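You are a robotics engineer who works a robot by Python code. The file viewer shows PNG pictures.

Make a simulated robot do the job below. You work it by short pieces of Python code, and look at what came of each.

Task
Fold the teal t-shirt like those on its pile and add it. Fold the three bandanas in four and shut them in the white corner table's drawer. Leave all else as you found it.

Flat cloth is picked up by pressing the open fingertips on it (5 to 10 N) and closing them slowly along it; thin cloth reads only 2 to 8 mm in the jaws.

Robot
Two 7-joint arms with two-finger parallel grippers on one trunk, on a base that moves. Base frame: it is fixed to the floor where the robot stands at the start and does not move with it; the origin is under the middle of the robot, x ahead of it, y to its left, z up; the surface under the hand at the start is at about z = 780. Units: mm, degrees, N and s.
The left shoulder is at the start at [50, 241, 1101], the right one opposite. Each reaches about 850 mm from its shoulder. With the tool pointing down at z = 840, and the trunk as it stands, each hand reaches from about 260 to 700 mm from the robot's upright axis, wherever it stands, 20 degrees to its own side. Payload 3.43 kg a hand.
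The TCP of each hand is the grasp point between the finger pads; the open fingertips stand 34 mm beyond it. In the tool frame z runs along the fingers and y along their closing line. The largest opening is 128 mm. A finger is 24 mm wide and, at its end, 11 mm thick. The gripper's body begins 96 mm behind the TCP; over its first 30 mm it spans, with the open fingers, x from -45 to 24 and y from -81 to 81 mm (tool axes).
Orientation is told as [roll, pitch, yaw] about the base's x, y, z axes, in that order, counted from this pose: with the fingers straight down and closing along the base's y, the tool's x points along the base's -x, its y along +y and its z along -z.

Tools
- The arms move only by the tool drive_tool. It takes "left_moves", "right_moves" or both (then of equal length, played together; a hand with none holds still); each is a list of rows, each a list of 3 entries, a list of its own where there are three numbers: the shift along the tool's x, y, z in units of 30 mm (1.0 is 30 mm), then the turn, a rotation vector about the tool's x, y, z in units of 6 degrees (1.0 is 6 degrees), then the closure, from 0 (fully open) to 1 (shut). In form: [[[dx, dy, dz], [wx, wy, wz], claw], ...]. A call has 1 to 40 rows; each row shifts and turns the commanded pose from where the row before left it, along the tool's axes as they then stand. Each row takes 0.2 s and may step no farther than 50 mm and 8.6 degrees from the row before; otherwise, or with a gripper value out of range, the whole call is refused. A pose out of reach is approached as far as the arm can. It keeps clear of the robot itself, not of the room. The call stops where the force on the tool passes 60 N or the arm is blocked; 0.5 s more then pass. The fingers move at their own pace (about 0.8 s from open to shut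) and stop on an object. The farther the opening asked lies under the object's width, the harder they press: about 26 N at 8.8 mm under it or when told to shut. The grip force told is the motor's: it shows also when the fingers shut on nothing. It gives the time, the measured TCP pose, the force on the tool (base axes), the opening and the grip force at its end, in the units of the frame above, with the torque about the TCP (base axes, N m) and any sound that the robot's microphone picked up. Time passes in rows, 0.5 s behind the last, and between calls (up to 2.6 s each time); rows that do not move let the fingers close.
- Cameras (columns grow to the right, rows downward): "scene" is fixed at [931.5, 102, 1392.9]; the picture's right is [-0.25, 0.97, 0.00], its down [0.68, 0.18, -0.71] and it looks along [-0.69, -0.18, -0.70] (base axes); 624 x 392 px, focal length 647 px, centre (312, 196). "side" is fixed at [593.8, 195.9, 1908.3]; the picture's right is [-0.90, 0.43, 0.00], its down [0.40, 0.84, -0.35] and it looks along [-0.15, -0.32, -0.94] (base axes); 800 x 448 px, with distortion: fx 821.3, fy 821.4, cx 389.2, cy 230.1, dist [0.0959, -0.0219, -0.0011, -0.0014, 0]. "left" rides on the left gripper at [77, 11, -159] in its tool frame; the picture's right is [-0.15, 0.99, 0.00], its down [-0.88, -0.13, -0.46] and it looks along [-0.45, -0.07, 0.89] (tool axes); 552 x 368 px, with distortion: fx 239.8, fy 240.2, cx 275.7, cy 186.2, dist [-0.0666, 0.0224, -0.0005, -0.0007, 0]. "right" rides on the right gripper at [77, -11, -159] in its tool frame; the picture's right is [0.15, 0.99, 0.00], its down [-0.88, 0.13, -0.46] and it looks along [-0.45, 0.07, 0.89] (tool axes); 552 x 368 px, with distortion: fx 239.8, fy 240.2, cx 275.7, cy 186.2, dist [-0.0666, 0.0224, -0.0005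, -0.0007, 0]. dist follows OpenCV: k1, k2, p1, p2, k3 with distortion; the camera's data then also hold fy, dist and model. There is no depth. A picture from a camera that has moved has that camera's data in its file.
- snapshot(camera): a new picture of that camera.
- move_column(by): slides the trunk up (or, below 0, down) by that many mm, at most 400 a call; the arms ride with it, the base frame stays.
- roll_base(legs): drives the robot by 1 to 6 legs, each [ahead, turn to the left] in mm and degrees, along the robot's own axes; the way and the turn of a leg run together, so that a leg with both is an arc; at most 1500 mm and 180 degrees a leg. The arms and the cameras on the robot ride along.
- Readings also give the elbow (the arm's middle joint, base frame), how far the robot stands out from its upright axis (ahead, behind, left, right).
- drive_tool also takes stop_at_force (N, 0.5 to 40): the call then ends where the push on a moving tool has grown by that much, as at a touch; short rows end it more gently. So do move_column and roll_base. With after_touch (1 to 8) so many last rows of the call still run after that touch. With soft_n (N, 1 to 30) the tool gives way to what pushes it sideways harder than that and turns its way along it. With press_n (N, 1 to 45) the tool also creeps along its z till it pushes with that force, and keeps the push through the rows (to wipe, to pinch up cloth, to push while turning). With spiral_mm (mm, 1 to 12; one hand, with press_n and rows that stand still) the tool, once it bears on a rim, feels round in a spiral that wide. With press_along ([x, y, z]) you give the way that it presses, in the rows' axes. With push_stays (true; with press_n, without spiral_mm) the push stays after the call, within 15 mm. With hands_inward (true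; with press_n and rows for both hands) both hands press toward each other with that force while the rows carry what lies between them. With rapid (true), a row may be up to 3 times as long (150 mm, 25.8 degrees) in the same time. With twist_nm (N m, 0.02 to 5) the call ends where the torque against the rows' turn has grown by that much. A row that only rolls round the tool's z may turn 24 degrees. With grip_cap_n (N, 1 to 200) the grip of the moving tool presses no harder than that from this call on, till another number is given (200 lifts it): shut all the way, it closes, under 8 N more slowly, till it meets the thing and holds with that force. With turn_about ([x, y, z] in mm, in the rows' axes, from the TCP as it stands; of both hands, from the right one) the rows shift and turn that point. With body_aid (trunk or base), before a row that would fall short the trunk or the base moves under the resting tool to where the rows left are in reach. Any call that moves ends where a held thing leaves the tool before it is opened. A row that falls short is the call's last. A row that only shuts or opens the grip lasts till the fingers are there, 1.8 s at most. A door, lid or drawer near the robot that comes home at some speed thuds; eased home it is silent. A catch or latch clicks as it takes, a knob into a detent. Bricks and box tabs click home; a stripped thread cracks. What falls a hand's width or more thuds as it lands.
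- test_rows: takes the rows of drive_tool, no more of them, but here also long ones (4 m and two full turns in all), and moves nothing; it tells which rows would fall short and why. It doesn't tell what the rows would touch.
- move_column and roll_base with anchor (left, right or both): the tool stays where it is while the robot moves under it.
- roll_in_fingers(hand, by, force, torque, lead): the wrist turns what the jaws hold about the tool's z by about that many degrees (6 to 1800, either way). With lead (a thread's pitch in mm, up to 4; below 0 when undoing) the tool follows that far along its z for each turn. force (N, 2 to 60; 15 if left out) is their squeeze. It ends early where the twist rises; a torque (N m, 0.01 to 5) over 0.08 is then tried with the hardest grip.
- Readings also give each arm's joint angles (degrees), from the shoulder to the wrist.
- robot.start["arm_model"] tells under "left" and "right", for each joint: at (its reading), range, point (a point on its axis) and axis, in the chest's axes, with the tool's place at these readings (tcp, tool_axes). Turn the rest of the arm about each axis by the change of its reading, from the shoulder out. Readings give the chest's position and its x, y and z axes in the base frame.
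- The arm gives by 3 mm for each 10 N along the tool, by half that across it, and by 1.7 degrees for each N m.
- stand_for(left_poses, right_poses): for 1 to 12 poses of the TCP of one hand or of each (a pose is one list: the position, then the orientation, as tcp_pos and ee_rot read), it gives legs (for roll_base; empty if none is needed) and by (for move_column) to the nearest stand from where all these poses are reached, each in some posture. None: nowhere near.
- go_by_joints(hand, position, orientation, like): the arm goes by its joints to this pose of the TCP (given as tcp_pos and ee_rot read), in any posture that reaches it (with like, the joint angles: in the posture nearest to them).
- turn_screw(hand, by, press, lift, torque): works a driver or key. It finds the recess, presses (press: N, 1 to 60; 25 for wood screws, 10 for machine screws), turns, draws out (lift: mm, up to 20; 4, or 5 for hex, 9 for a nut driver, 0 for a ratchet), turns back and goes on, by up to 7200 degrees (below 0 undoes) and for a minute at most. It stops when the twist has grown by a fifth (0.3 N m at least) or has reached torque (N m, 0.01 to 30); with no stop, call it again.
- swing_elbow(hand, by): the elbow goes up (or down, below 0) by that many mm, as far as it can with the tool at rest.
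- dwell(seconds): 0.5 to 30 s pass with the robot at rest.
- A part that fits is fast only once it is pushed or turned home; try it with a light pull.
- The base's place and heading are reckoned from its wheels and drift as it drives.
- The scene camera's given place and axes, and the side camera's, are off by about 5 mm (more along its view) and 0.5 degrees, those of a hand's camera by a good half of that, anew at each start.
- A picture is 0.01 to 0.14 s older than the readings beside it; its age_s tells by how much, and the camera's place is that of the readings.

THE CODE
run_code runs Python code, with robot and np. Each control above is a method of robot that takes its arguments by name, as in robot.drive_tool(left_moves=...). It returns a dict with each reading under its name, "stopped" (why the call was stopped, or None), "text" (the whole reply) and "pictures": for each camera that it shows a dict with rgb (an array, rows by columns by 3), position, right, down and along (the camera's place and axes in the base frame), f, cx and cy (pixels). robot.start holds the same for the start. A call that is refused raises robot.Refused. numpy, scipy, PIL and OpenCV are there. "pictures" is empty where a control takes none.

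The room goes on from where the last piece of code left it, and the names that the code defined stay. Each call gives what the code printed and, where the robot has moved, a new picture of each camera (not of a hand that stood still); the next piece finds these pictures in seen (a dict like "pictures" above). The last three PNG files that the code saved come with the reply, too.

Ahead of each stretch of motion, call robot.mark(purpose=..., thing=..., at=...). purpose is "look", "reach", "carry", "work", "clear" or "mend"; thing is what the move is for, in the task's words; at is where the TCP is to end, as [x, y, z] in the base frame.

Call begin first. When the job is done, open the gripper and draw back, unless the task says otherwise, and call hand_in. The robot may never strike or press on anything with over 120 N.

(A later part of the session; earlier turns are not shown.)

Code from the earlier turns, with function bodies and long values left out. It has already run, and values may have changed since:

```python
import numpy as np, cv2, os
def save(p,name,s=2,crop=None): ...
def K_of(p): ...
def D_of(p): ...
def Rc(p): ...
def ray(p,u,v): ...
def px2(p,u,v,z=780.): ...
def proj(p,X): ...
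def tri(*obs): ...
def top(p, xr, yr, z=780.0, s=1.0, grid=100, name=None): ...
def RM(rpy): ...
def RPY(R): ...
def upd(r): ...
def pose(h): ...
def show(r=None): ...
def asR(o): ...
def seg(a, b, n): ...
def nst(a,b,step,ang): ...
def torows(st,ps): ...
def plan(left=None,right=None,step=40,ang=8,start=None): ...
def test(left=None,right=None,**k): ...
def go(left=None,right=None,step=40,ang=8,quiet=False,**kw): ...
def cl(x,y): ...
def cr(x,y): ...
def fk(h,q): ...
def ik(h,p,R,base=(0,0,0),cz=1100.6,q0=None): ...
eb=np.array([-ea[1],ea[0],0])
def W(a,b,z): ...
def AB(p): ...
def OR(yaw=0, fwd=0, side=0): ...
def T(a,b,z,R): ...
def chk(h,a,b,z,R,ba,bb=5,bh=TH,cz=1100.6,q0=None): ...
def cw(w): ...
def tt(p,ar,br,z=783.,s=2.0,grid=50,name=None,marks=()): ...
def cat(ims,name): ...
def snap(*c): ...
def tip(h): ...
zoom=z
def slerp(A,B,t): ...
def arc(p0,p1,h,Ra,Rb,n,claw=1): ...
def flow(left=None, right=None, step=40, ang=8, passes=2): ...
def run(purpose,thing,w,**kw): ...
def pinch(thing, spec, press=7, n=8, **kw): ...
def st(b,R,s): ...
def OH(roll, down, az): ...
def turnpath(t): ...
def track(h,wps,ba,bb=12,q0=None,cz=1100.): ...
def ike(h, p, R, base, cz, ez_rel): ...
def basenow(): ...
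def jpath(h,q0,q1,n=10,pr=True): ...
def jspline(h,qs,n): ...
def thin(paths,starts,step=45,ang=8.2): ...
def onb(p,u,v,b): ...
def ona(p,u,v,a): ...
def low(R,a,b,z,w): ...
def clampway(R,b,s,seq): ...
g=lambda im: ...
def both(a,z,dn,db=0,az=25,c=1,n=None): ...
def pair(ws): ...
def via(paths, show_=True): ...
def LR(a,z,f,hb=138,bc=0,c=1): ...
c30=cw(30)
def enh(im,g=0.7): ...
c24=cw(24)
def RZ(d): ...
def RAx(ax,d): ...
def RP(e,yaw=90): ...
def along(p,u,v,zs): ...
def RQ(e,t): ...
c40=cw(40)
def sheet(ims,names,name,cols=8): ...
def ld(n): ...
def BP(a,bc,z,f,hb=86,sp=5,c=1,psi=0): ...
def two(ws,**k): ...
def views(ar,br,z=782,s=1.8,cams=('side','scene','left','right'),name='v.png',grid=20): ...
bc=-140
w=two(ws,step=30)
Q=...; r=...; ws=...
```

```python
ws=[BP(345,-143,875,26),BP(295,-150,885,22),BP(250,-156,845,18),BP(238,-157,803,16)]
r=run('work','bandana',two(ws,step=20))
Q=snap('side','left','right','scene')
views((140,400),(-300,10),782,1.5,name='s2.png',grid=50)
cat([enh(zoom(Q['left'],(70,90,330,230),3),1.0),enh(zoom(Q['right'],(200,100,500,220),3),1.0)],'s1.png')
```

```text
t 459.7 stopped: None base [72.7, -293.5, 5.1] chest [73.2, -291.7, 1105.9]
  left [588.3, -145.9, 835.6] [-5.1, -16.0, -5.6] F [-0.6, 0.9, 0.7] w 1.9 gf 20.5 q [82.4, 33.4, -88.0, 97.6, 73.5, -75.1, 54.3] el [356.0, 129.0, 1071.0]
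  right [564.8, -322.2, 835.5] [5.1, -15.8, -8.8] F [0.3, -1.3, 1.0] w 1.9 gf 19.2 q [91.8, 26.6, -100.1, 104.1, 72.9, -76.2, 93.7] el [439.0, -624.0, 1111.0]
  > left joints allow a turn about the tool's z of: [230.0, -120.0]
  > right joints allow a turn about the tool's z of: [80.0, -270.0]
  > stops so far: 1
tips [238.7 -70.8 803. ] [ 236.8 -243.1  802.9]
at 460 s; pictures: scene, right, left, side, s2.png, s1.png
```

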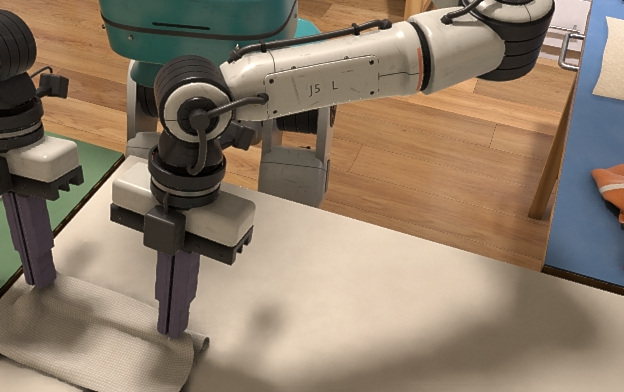

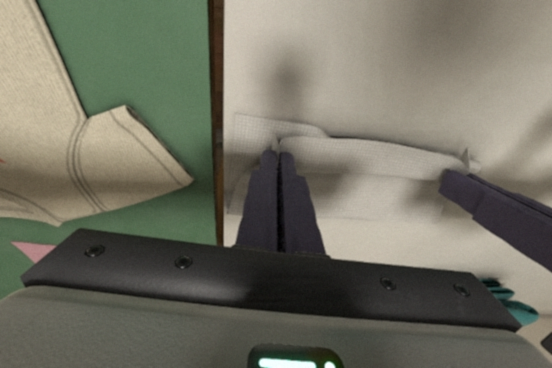

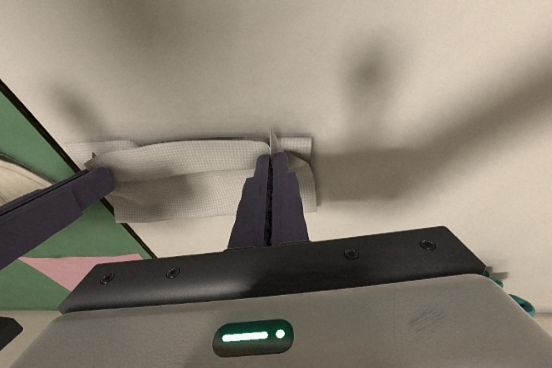

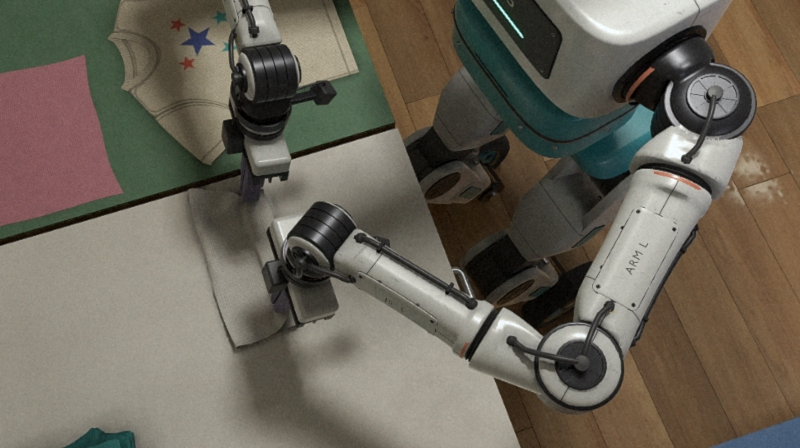

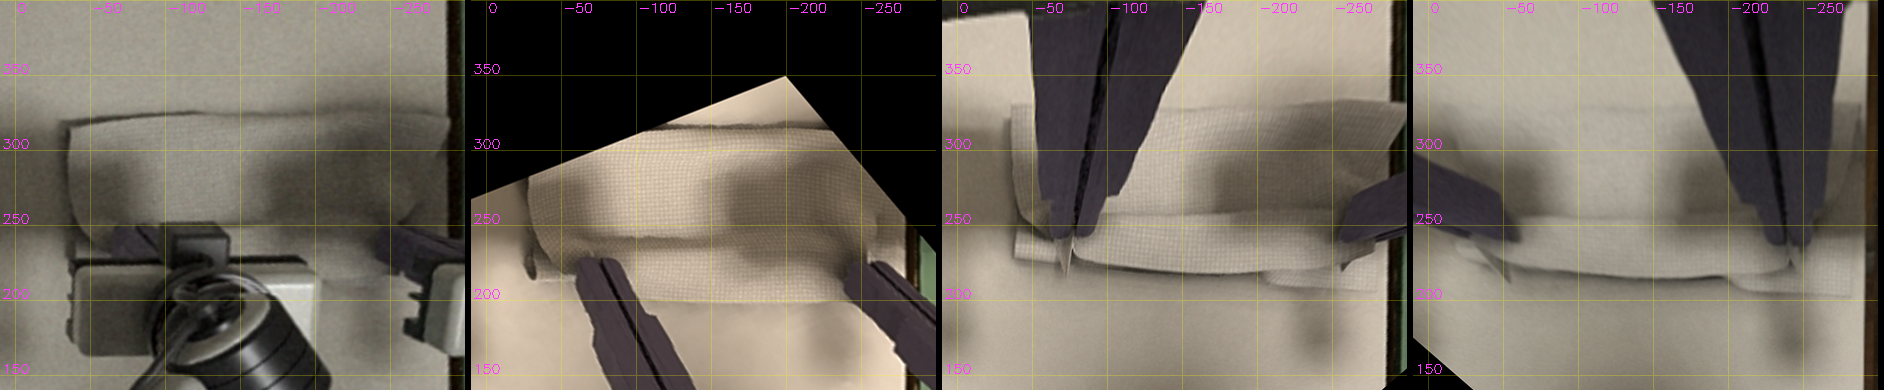

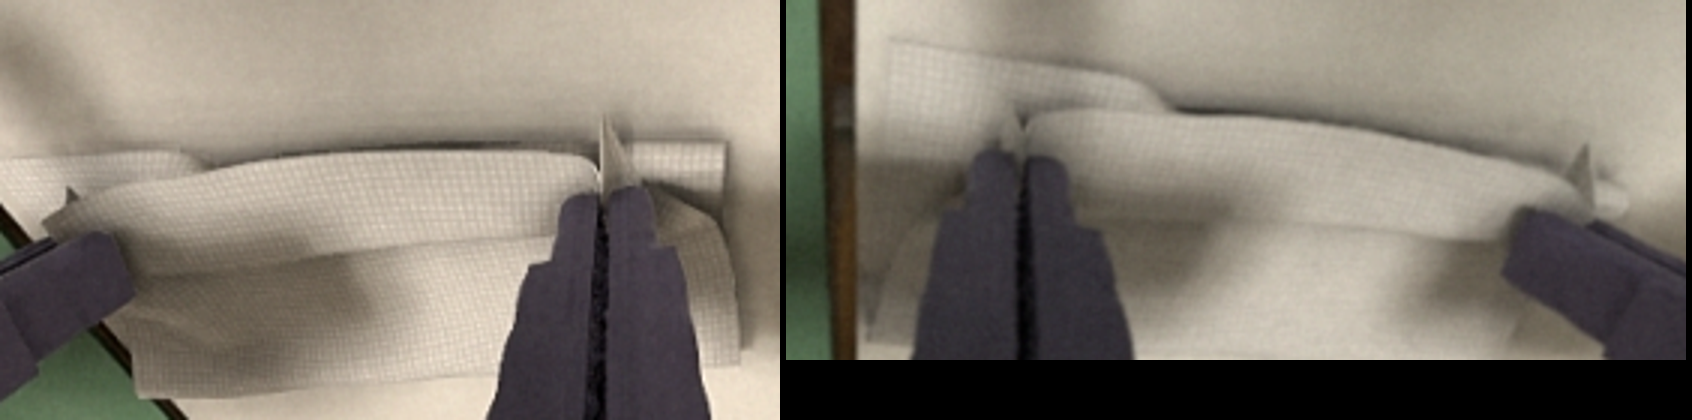

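```python
ws=[BP(230,-158,796,14,sp=3),BP(228,-158,786.5,14,sp=2)]
w=two(ws,step=12,passes=0)
l_,r_=BP(228,-158,785.5,14,hb=101,sp=1,c=cw(32));w['left'].append(l_+(6,));w['right'].append(r_+(6,))
l_,r_=BP(226,-158,830,14,hb=104,sp=1,c=cw(32));w['left'].append(l_+(2,));w['right'].append(r_+(2,))
r=run('work','bandana',w)
Q=snap('side','left','right','scene')
views((140,400),(-300,10),782,1.5,name='s3.png',grid=50)
cat([enh(zoom(Q['left'],(70,90,330,230),3),1.0),enh(zoom(Q['right'],(200,100,500,220),3),1.0)],'s2.png')
```

```text
t 462.3 stopped: None base [72.7, -293.5, 5.1] chest [73.3, -291.7, 1105.4]
  left [578.6, -129.4, 863.2] [-1.2, -13.7, -7.0] F [0.3, 0.5, -0.7] w 32.0 gf 0.1 q [86.7, 34.0, -88.1, 98.8, 77.1, -81.3, 53.4] el [356.0, 132.0, 1091.0]
  right [553.7, -338.0, 863.5] [1.0, -14.1, -6.9] F [-1.4, -0.3, -1.4] w 32.0 gf 0.0 q [95.8, 27.3, -99.1, 105.4, 79.0, -81.5, 91.2] el [437.0, -627.0, 1131.0]
  > left joints allow a turn about the tool's z of: [220.0, -120.0]
  > right joints allow a turn about the tool's z of: [80.0, -260.0]
  > stops so far: 1
tips [225.7 -53.5 830.2] [ 226.6 -262.2  830.5]
at 462 s; pictures: scene, right, left, side, s3.png, s2.png
```

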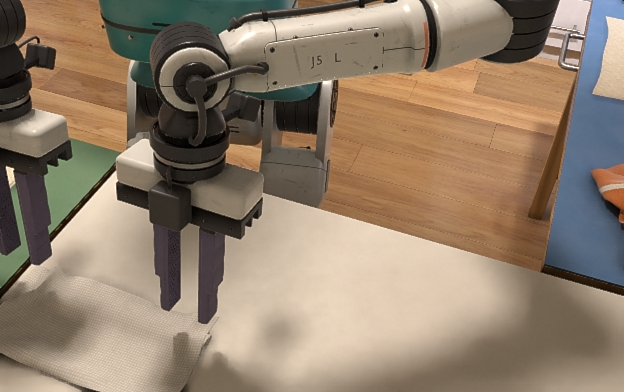

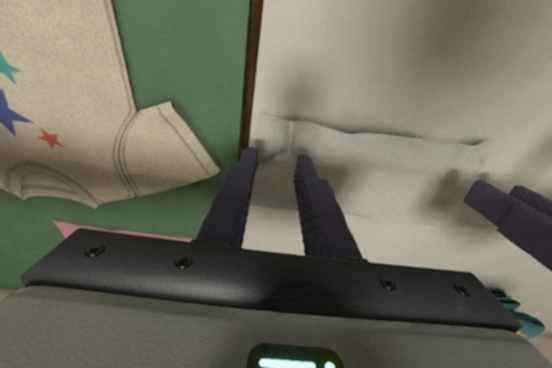

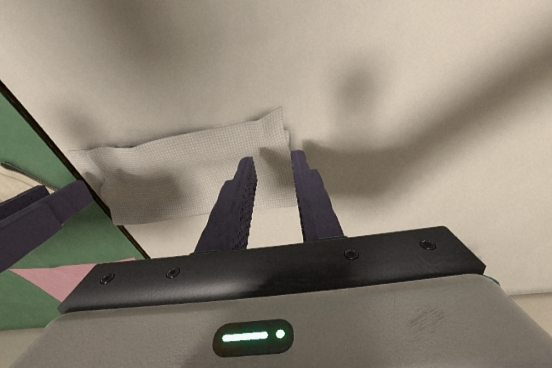

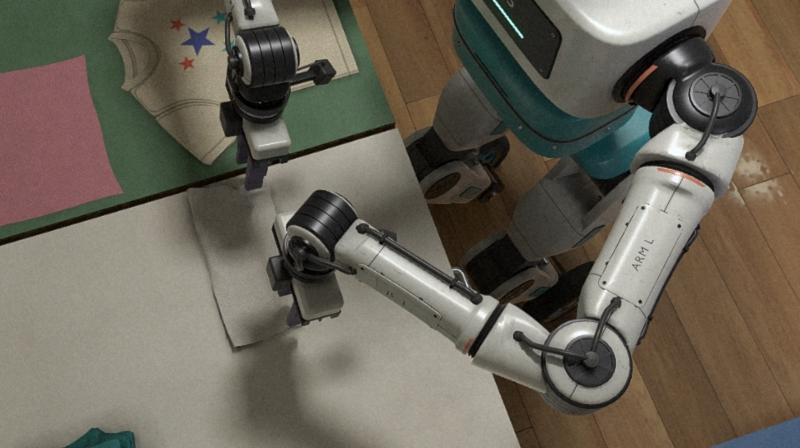

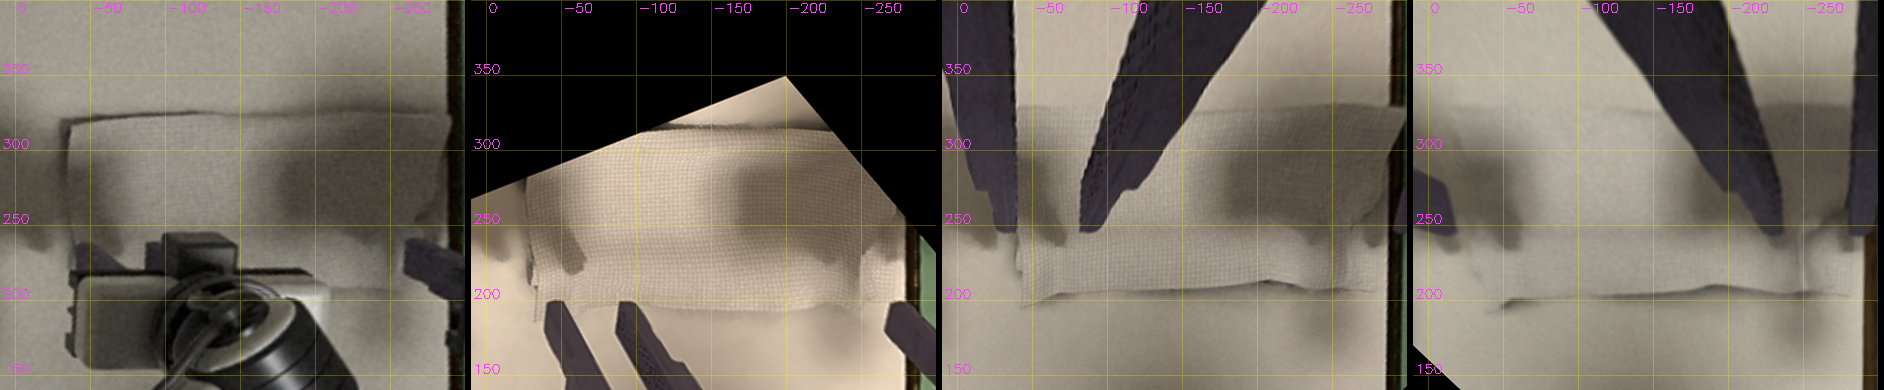

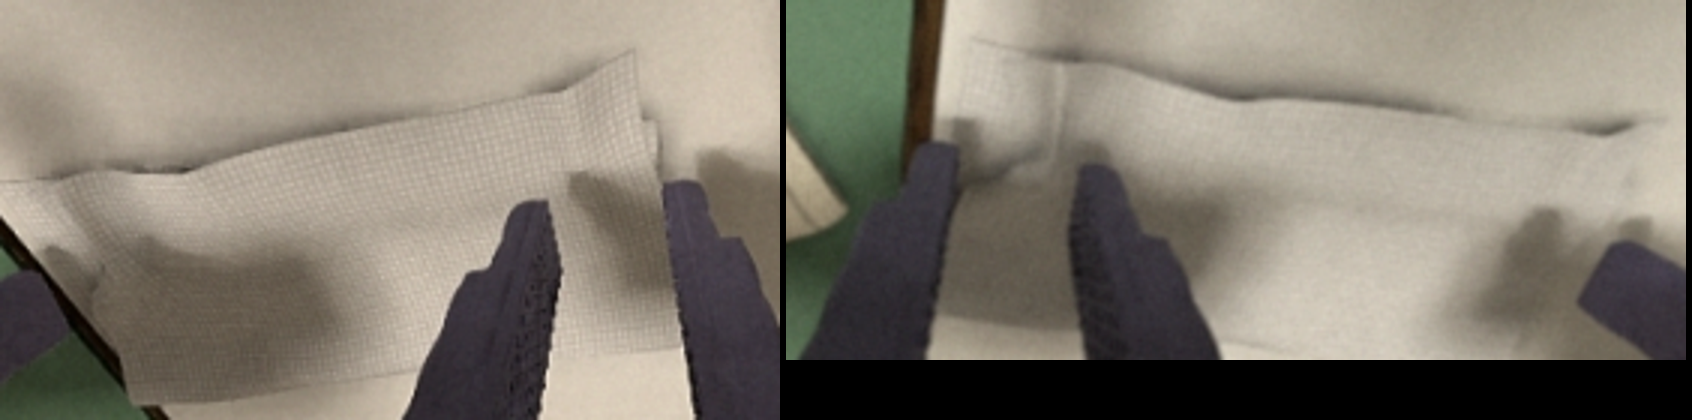

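```python
Rs=OR(0,10);c26=cw(26)
w={'left':[(T(270,-59,815,Rs),Rs,c26,3),(T(270,-59,790,Rs),Rs,c26,2)],'right':[(T(232,-268,815,Rs),Rs,1,3),(T(232,-268,790,Rs),Rs,1,2)]}
r=run('reach','bandana',w,quiet=True)
if r and not r['stopped']:
    pl=pose('left')[0];pr=pose('right')[0]
    robot.mark(purpose='work',thing='bandana',at=[float(v) for v in pl-11*eb])
    r=go(left=[(None,None,None,5),(pl-11*eb,None,1,8),(None,None,1,3)],right=[(None,None,None,5),(pr-13*eb,None,1,8),(None,None,1,3)],press_n=7)
    print(tip('left'),tip('right'))
Q=snap('side','left','right','scene')
views((140,400),(-320,10),782,1.4,name='s1.png',grid=50)
```

```text
tips [269.9 -58.9 789.8] [ 231.5 -267.6  789.3]
t 467.3 stopped: None base [72.7, -293.5, 5.1] chest [72.1, -291.5, 1105.4]
  left [624.5, -152.5, 817.0] [0.2, -10.4, -6.7] F [0.0, 2.0, 6.9] w 1.9 gf 20.5 q [82.5, 22.3, -89.1, 79.5, 75.9, -79.8, 46.6] el [385.0, 77.0, 1067.0]
  right [561.3, -354.8, 816.7] [0.4, -10.2, -6.8] F [0.1, 2.2, 7.3] w 0.0 gf 18.0 q [90.2, 28.7, -100.6, 100.8, 78.0, -78.3, 85.9] el [435.0, -635.0, 1103.0]
  > left joints allow a turn about the tool's z of: [220.0, -130.0]
  > right joints allow a turn about the tool's z of: [90.0, -260.0]
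  > stops so far: 1
[272.2 -70.  783.6] [ 234.  -278.3  783.2]
at 467 s; pictures: scene, right, left, side, s1.png
```

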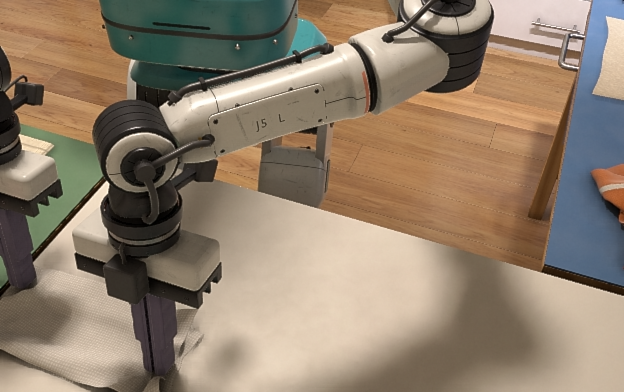

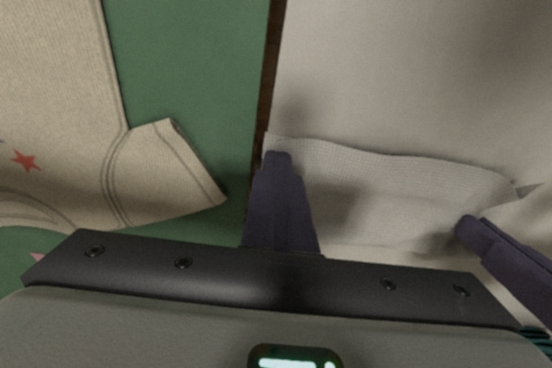

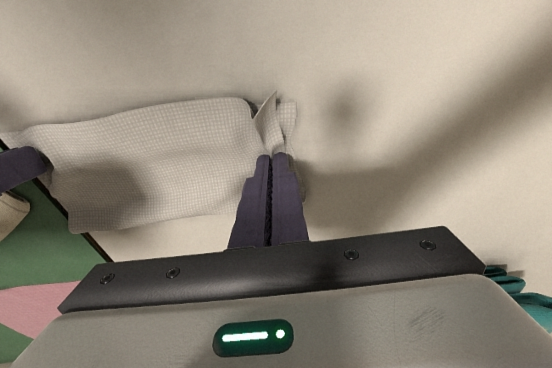

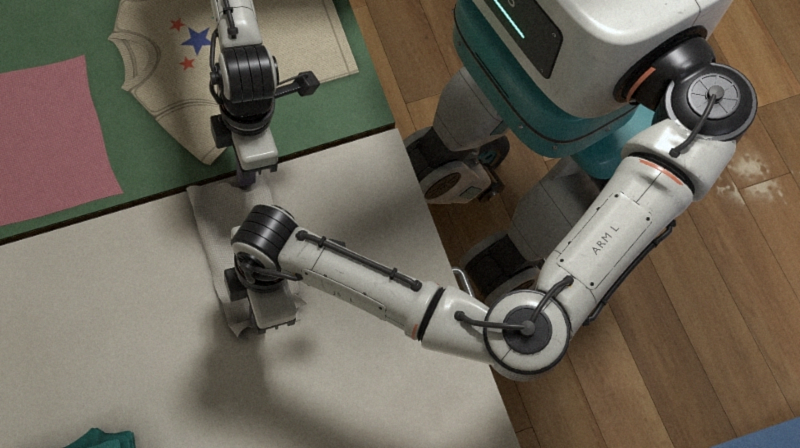

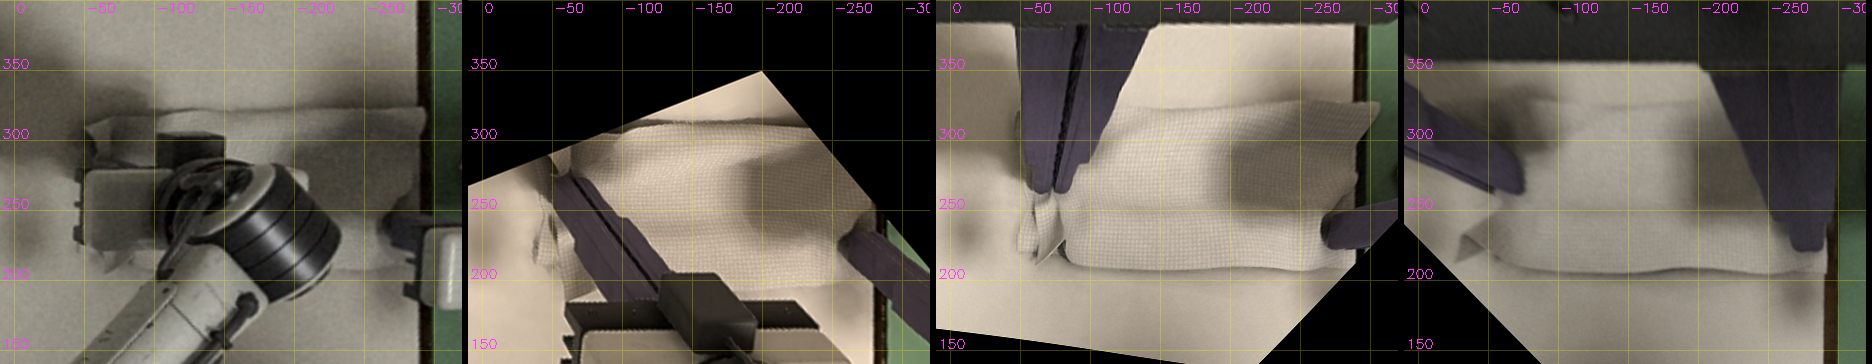

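```python
Rs3=OR(0,10,-3);c28=cw(28)
w={'left':[(T(272,-72,794,Rs),Rs,1,1),(T(271,-72,798,Rs3),Rs3,c28,4),(T(271,-71,797,Rs3),Rs3,c28,4)],
   'right':[(T(234,-280,815,Rs),Rs,1,1),(T(265,-400,880,OR(0,14)),OR(0,14),c30,4),(T(320,-520,900,OR(0,20)),OR(0,20),c30,4)]}
r=run('mend','bandana',w)
Q=snap('side','left','right','scene')
cat([tt(Q['left'],(180,340),(-160,-10),782,4,grid=20),enh(zoom(Q['left'],(200,70,340,230),4),1.0),enh(zoom(Q['scene'],(110,290,230,392),6),1.0)],'s2.png')
```

```text
t 469.6 stopped: None base [72.7, -293.5, 5.1] chest [73.3, -291.6, 1104.5]
  left [623.2, -151.9, 827.5] [-2.9, -10.0, -6.7] F [-0.2, 0.5, 0.2] w 27.8 gf 0.0 q [82.6, 24.2, -87.0, 80.5, 78.4, -79.7, 44.8] el [381.0, 86.0, 1068.0]
  right [611.0, -606.6, 929.1] [-0.4, -19.7, -7.1] F [-1.0, 0.6, -1.3] w 29.8 gf 0.0 q [100.9, 66.7, -94.8, 106.5, 79.8, -81.9, 52.5] el [306.0, -792.0, 1130.0]
  > left joints allow a turn about the tool's z of: [210.0, -130.0]
  > right joints allow a turn about the tool's z of: [120.0, -220.0]
  > stops so far: 1
tips [270.6 -71.4 794.1] [ 319.4 -522.7  897.1]
at 470 s; pictures: scene, right, left, side, s2.png
```

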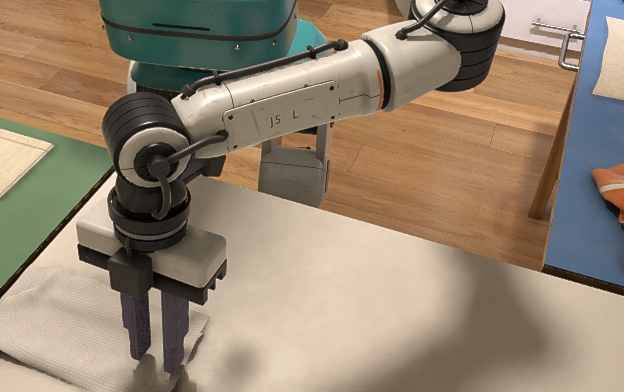

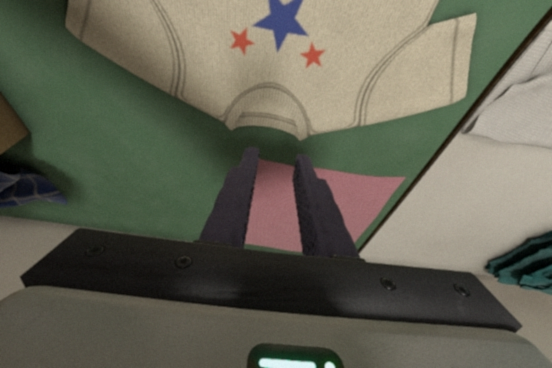

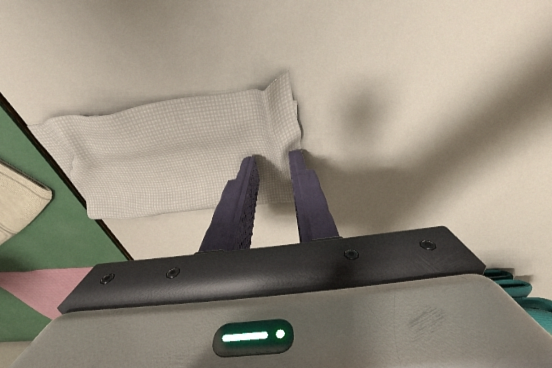

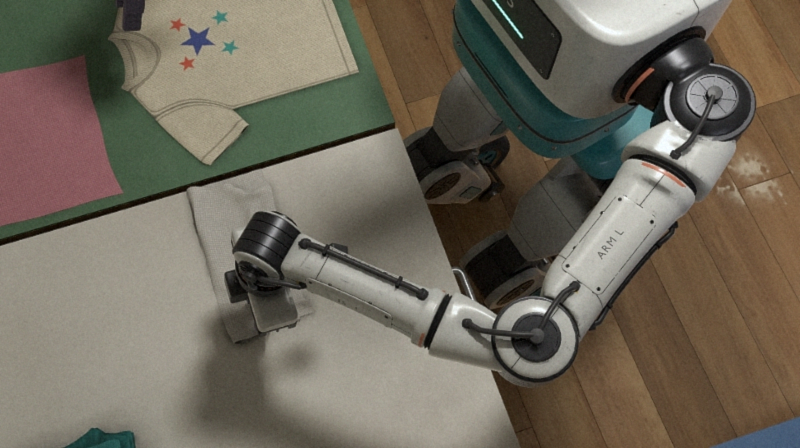

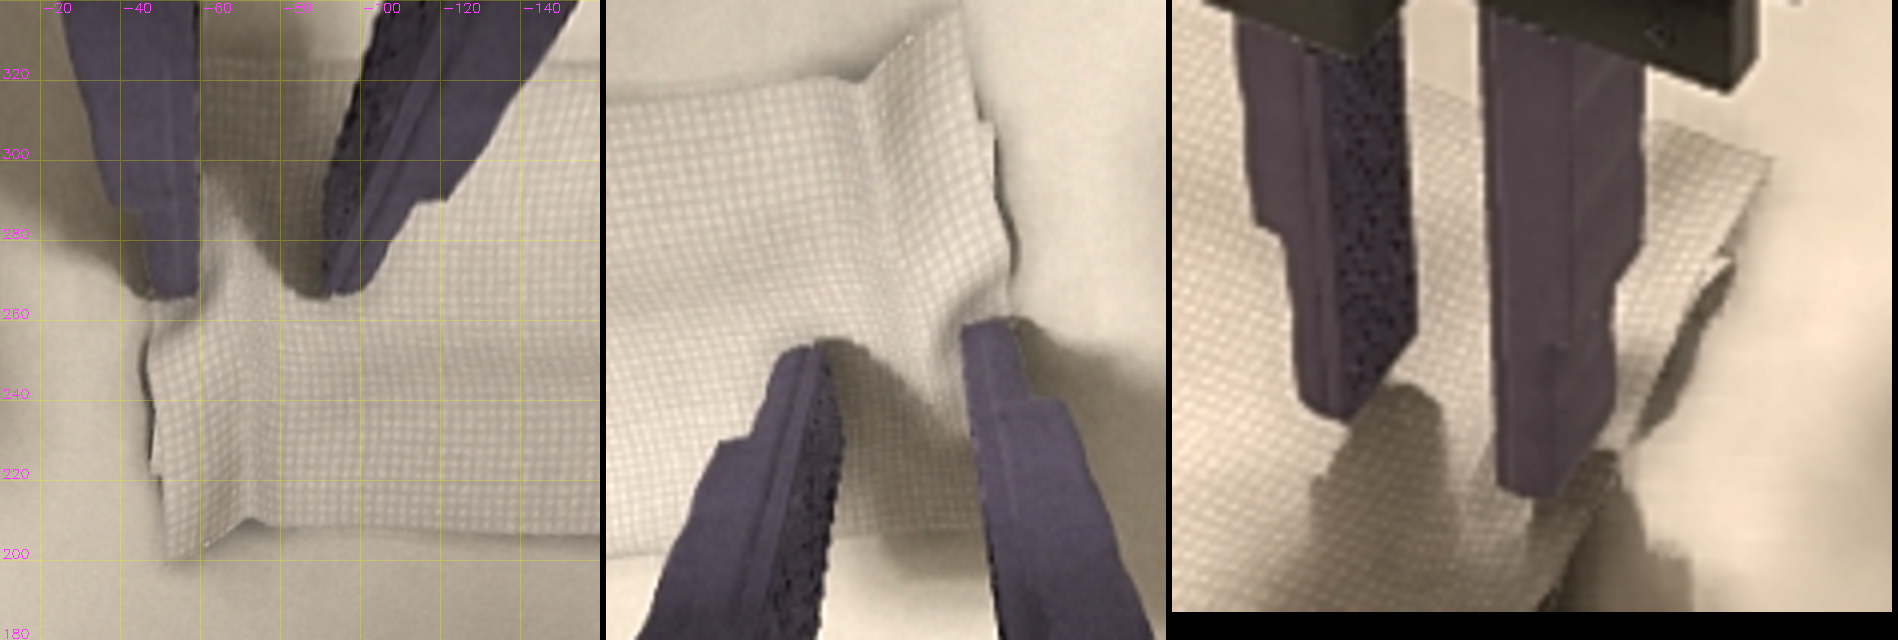

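```python
Rs0=OR(0,6)
r=go(left=[(T(271,-76,797,Rs0),Rs0,c40,2)],quiet=True)
r=pinch('bandana',{'left':(271,-76,789,Rs0,-18*eb)},press=9,n=10)
Q=snap('side','left','right','scene')
cat([tt(Q['left'],(180,340),(-160,-10),782,4,grid=20),enh(zoom(Q['left'],(200,70,340,230),4),1.0),enh(zoom(Q['scene'],(110,290,230,392),6),1.0)],'s3.png')
```

```text
t 474.7 stopped: None base [72.7, -293.5, 5.1] chest [72.6, -291.7, 1104.5]
  left [624.6, -175.7, 816.5] [0.5, -6.2, -6.9] F [0.2, 2.5, 9.5] w 3.8 gf 9.5 q [82.4, 16.3, -88.0, 72.3, 78.4, -83.6, 44.7] el [396.0, 46.0, 1065.0]
  right [610.3, -605.9, 929.2] [-0.6, -19.8, -7.0] F [-0.9, -0.7, -1.5] w 29.8 gf 0.1 q [100.9, 66.6, -94.9, 106.6, 79.7, -82.0, 52.7] el [306.0, -791.0, 1130.0]
  > left joints allow a turn about the tool's z of: [210.0, -130.0]
  > stops so far: 1
tips [272.6 -92.8 782.7] [ 318.7 -522.2  897.2]
at 475 s; pictures: scene, left, side, s3.png
```

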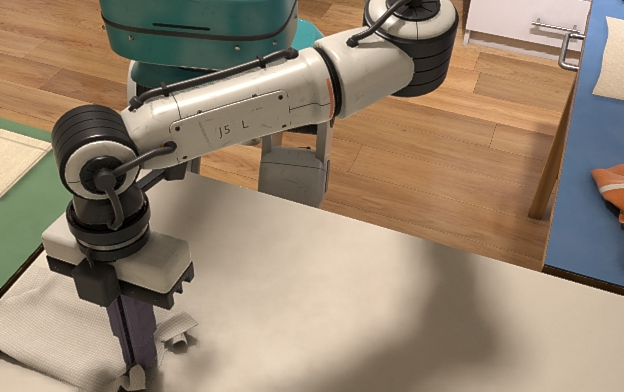

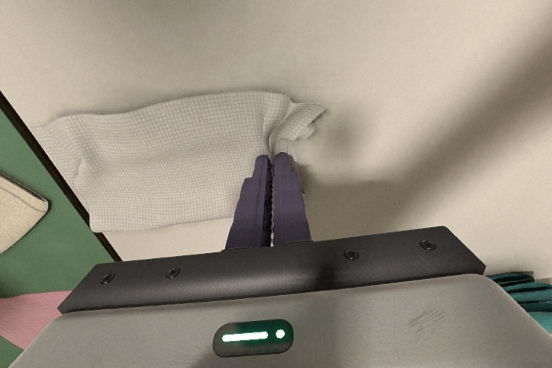

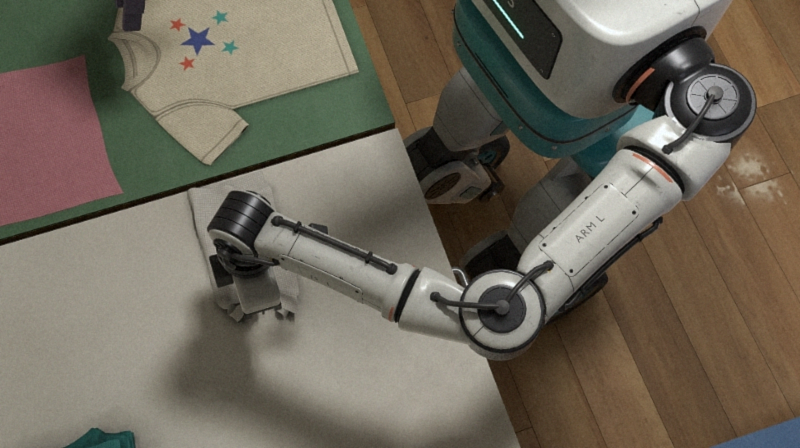

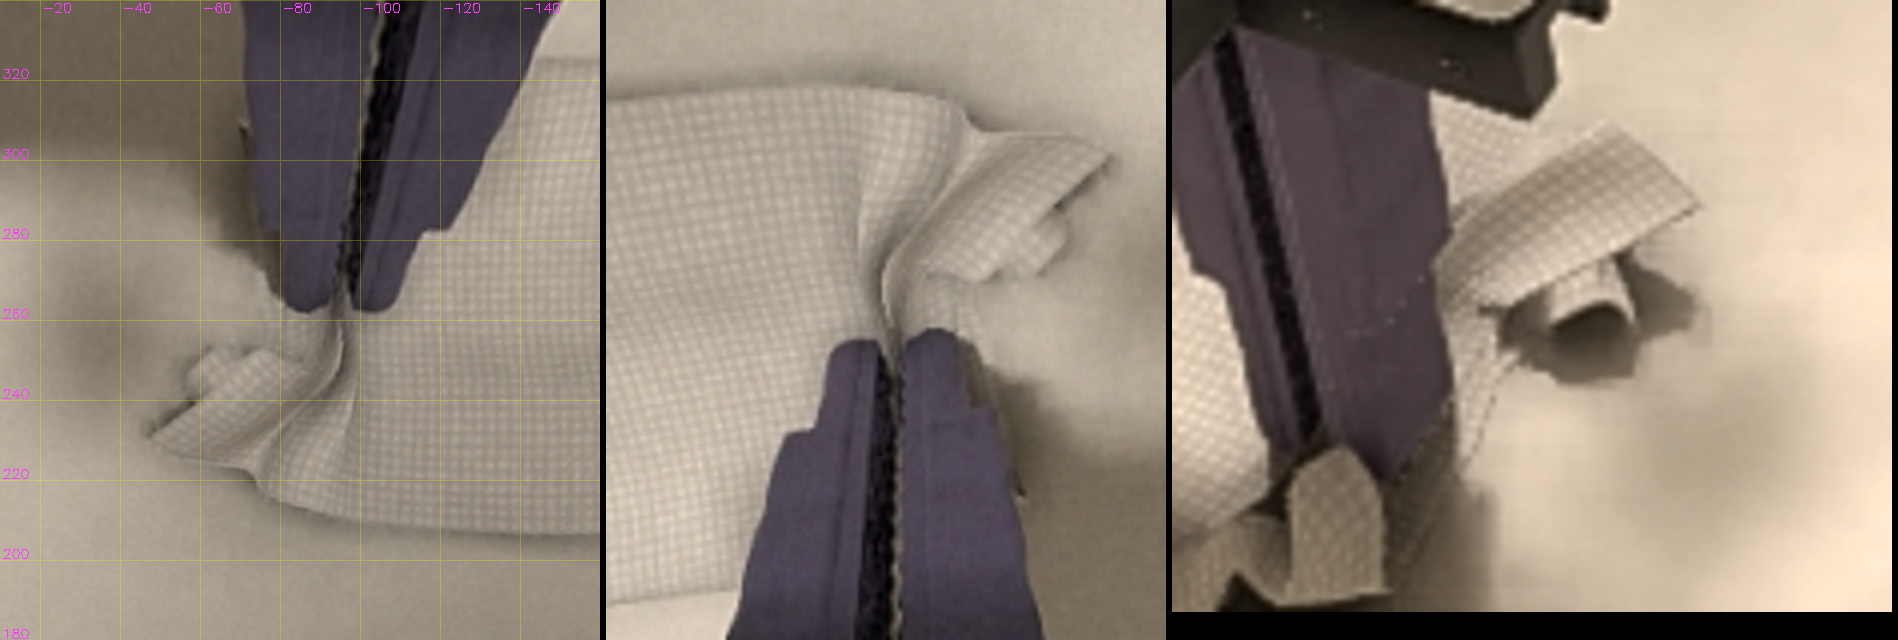

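```python
w=[(T(272,-80,790,Rs0),Rs0,1,1),(T(272,-52,795,Rs0),Rs0,1,2)]+arc((272,-52,795),(272,-188,802),52,Rs0,Rs0,12)
r=run('work','bandana',{'left':w})
Q=snap('side','left','right','scene')
cat([tt(Q['left'],(170,350),(-290,-70),782,3,grid=20),tt(Q['side'],(170,350),(-290,-70),782,3,grid=20),enh(zoom(Q['scene'],(0,250,180,392),3),1.0)],'s1.png')
```

```text
t 478.2 stopped: None base [72.7, -293.5, 5.1] chest [73.2, -291.7, 1104.0]
  left [612.1, -270.6, 831.2] [-0.4, -5.7, -6.8] F [0.6, -0.1, -2.6] w 3.8 gf 9.5 q [83.3, 3.0, -86.6, 65.4, 78.5, -86.0, 50.6] el [410.0, -24.0, 1069.0]
  right [610.8, -606.0, 928.8] [-0.6, -19.7, -7.0] F [-1.0, -1.7, -0.7] w 29.8 gf 0.0 q [101.0, 66.5, -94.8, 106.6, 79.7, -82.1, 52.7] el [306.0, -791.0, 1129.0]
  > left joints allow a turn about the tool's z of: [220.0, -120.0]
  > stops so far: 1
tips [ 271.5 -189.1  797.4] [ 319.2 -522.2  896.8]
at 478 s; pictures: scene, left, side, s1.png
```

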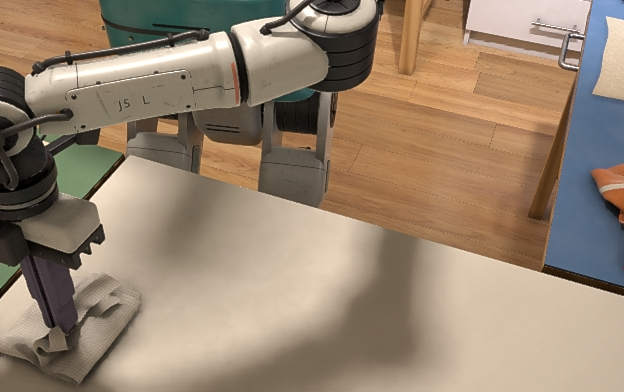

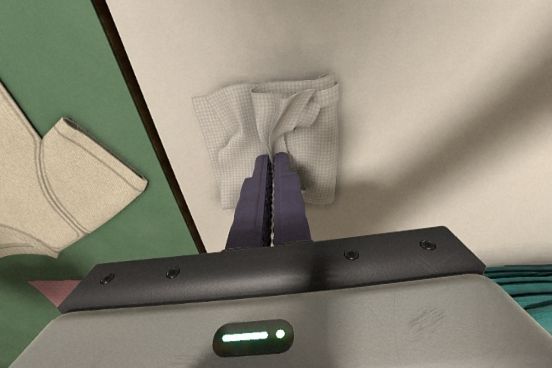

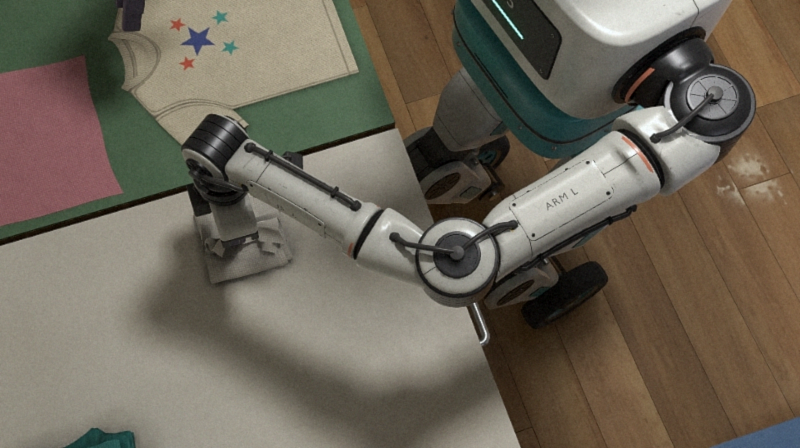

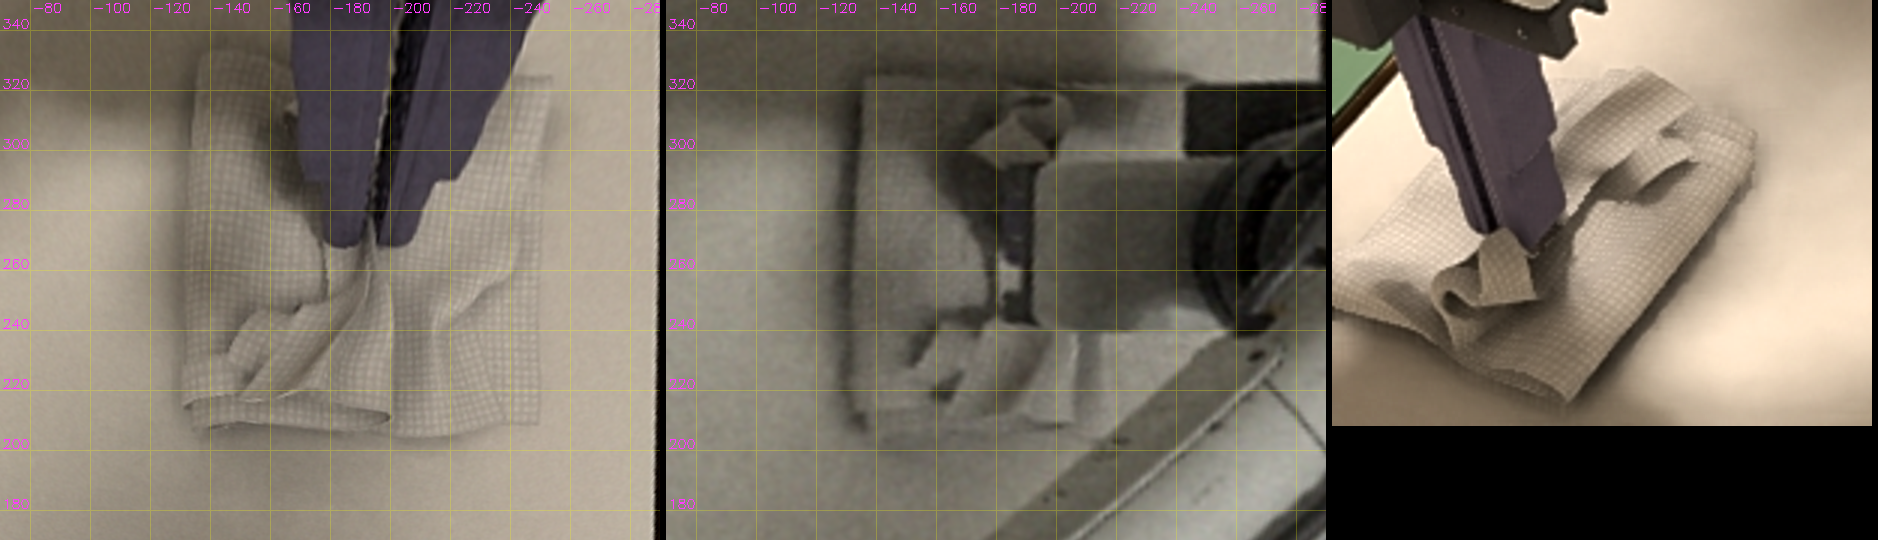

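```python
w={'left':[(T(270,-199,798,Rs0),Rs0,c24,4),(T(268,-235,796,Rs0),Rs0,c24,3),(T(266,-272,793,Rs0),Rs0,c24,3),(T(268,-270,825,Rs0),Rs0,c24,2),(T(285,-225,865,Rs),Rs,c24,2)]}
r=run('work','bandana',w)
Q=snap('side','left','right','scene')
cat([tt(Q['left'],(170,350),(-290,-70),784,3,grid=20),tt(Q['side'],(170,350),(-290,-70),784,3,grid=20),enh(zoom(Q['scene'],(0,250,180,392),3),1.0)],'s2.png')
```

```text
t 481.5 stopped: None base [72.7, -293.5, 5.1] chest [73.2, -291.9, 1104.4]
  left [618.6, -307.6, 899.5] [0.1, -10.0, -7.2] F [1.1, 0.2, 0.0] w 24.3 gf 0.1 q [90.4, -2.2, -85.0, 63.2, 80.1, -88.7, 53.0] el [413.0, -52.0, 1108.0]
  right [610.8, -606.2, 928.9] [-0.6, -19.7, -7.1] F [-0.8, -1.9, -0.8] w 29.8 gf 0.1 q [100.9, 66.6, -94.8, 106.6, 79.7, -82.1, 52.7] el [306.0, -791.0, 1130.0]
  > left joints allow a turn about the tool's z of: [220.0, -120.0]
  > stops so far: 1
tips [ 285.  -224.7  866. ] [ 319.2 -522.5  896.9]
at 481 s; pictures: scene, left, side, s2.png
```

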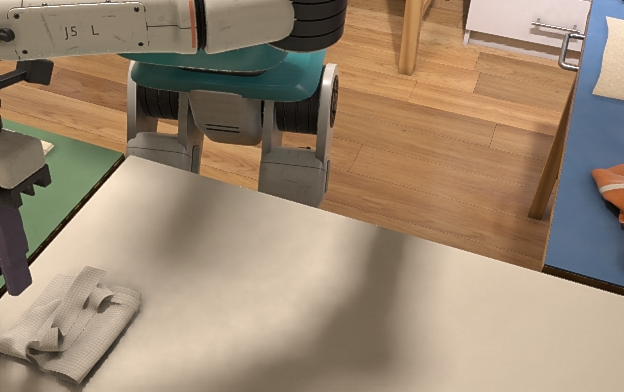

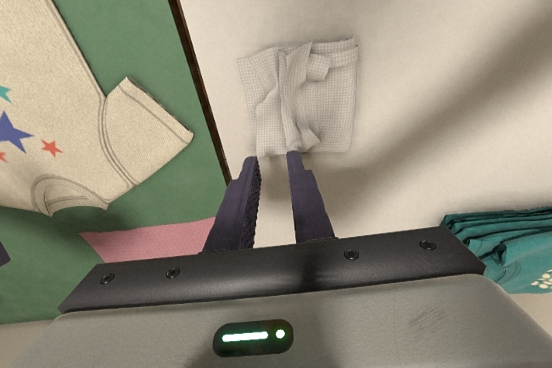

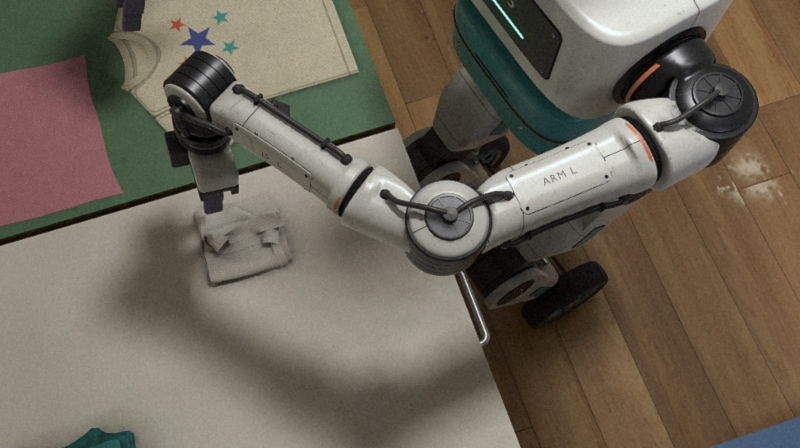

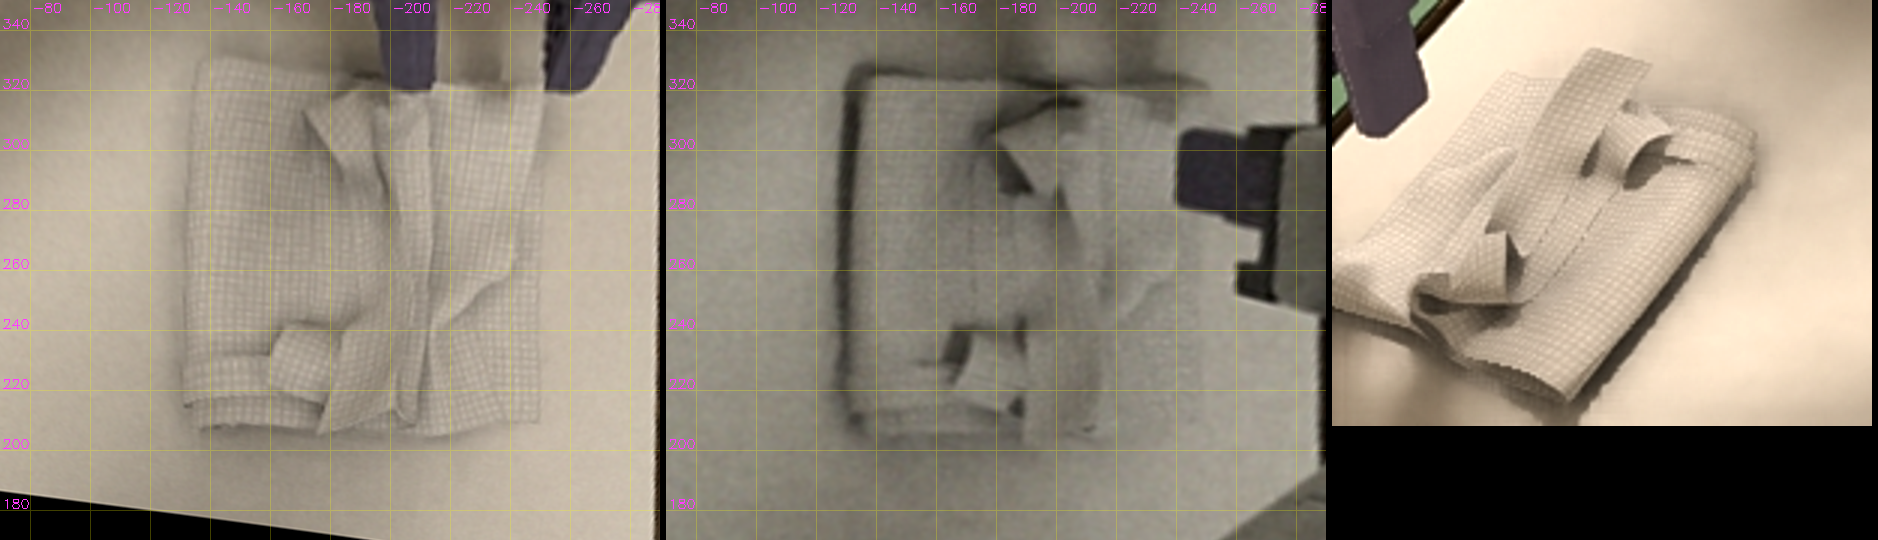

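```python
def spread(h,a,b,R,dirv,wd,z0=789,press=6,n=8,thing='bandana',purpose='work',hi=812):
    # shut fingers come down at (a,b); one pins, the other opens along dirv (world unit vector) by wd
    w=flow(**{h:[(T(a,b,hi,R),R,1),(T(a,b,z0,R),R,1)]},step=30,passes=0)
    r=run('reach',thing,w,quiet=True)
    if not r or r['stopped']: return r
    p=pose(h)[0];ya=R[:,1]*np.sign(R[:,1]@dirv)
    robot.mark(purpose=purpose,thing=thing,at=[float(v) for v in p+ya*wd/2])
    r=go(**{h:[(None,None,1,4),(p+ya*wd/2,None,cw(wd),n),(None,None,None,1)]},press_n=press);print(tip(h));return r
Rq=OR(0,1,-2)
r=spread('left',264,-148,Rq,-eb,100)
Q=snap('side','left','right','scene')
cat([tt(Q['left'],(170,350),(-290,-70),784,3,grid=20),tt(Q['side'],(170,350),(-290,-70),784,3,grid=20),enh(zoom(Q['scene'],(0,250,180,392),3),1.0)],'s3.png')
```

```text
tips [ 264.7 -148.   788.8] [ 319.2 -522.2  896.7]
t 486.4 stopped: None base [72.7, -293.5, 5.1] chest [72.8, -291.7, 1104.9]
  left [608.3, -276.1, 818.3] [-1.5, -1.0, -7.1] F [-0.7, 1.0, 6.7] w 100.5 gf 0.7 q [81.7, -0.1, -85.9, 58.2, 81.2, -87.4, 46.1] el [410.0, -41.0, 1062.0]
  right [610.2, -606.1, 929.1] [-0.6, -19.8, -7.0] F [-1.1, -1.3, -0.7] w 29.8 gf 0.0 q [100.9, 66.6, -94.9, 106.7, 79.6, -82.0, 52.7] el [306.0, -791.0, 1130.0]
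  > left joints allow a turn about the tool's z of: [210.0, -130.0]
  > stops so far: 1
[ 265.6 -195.6  784.3]
at 486 s; pictures: scene, left, side, s3.png
```

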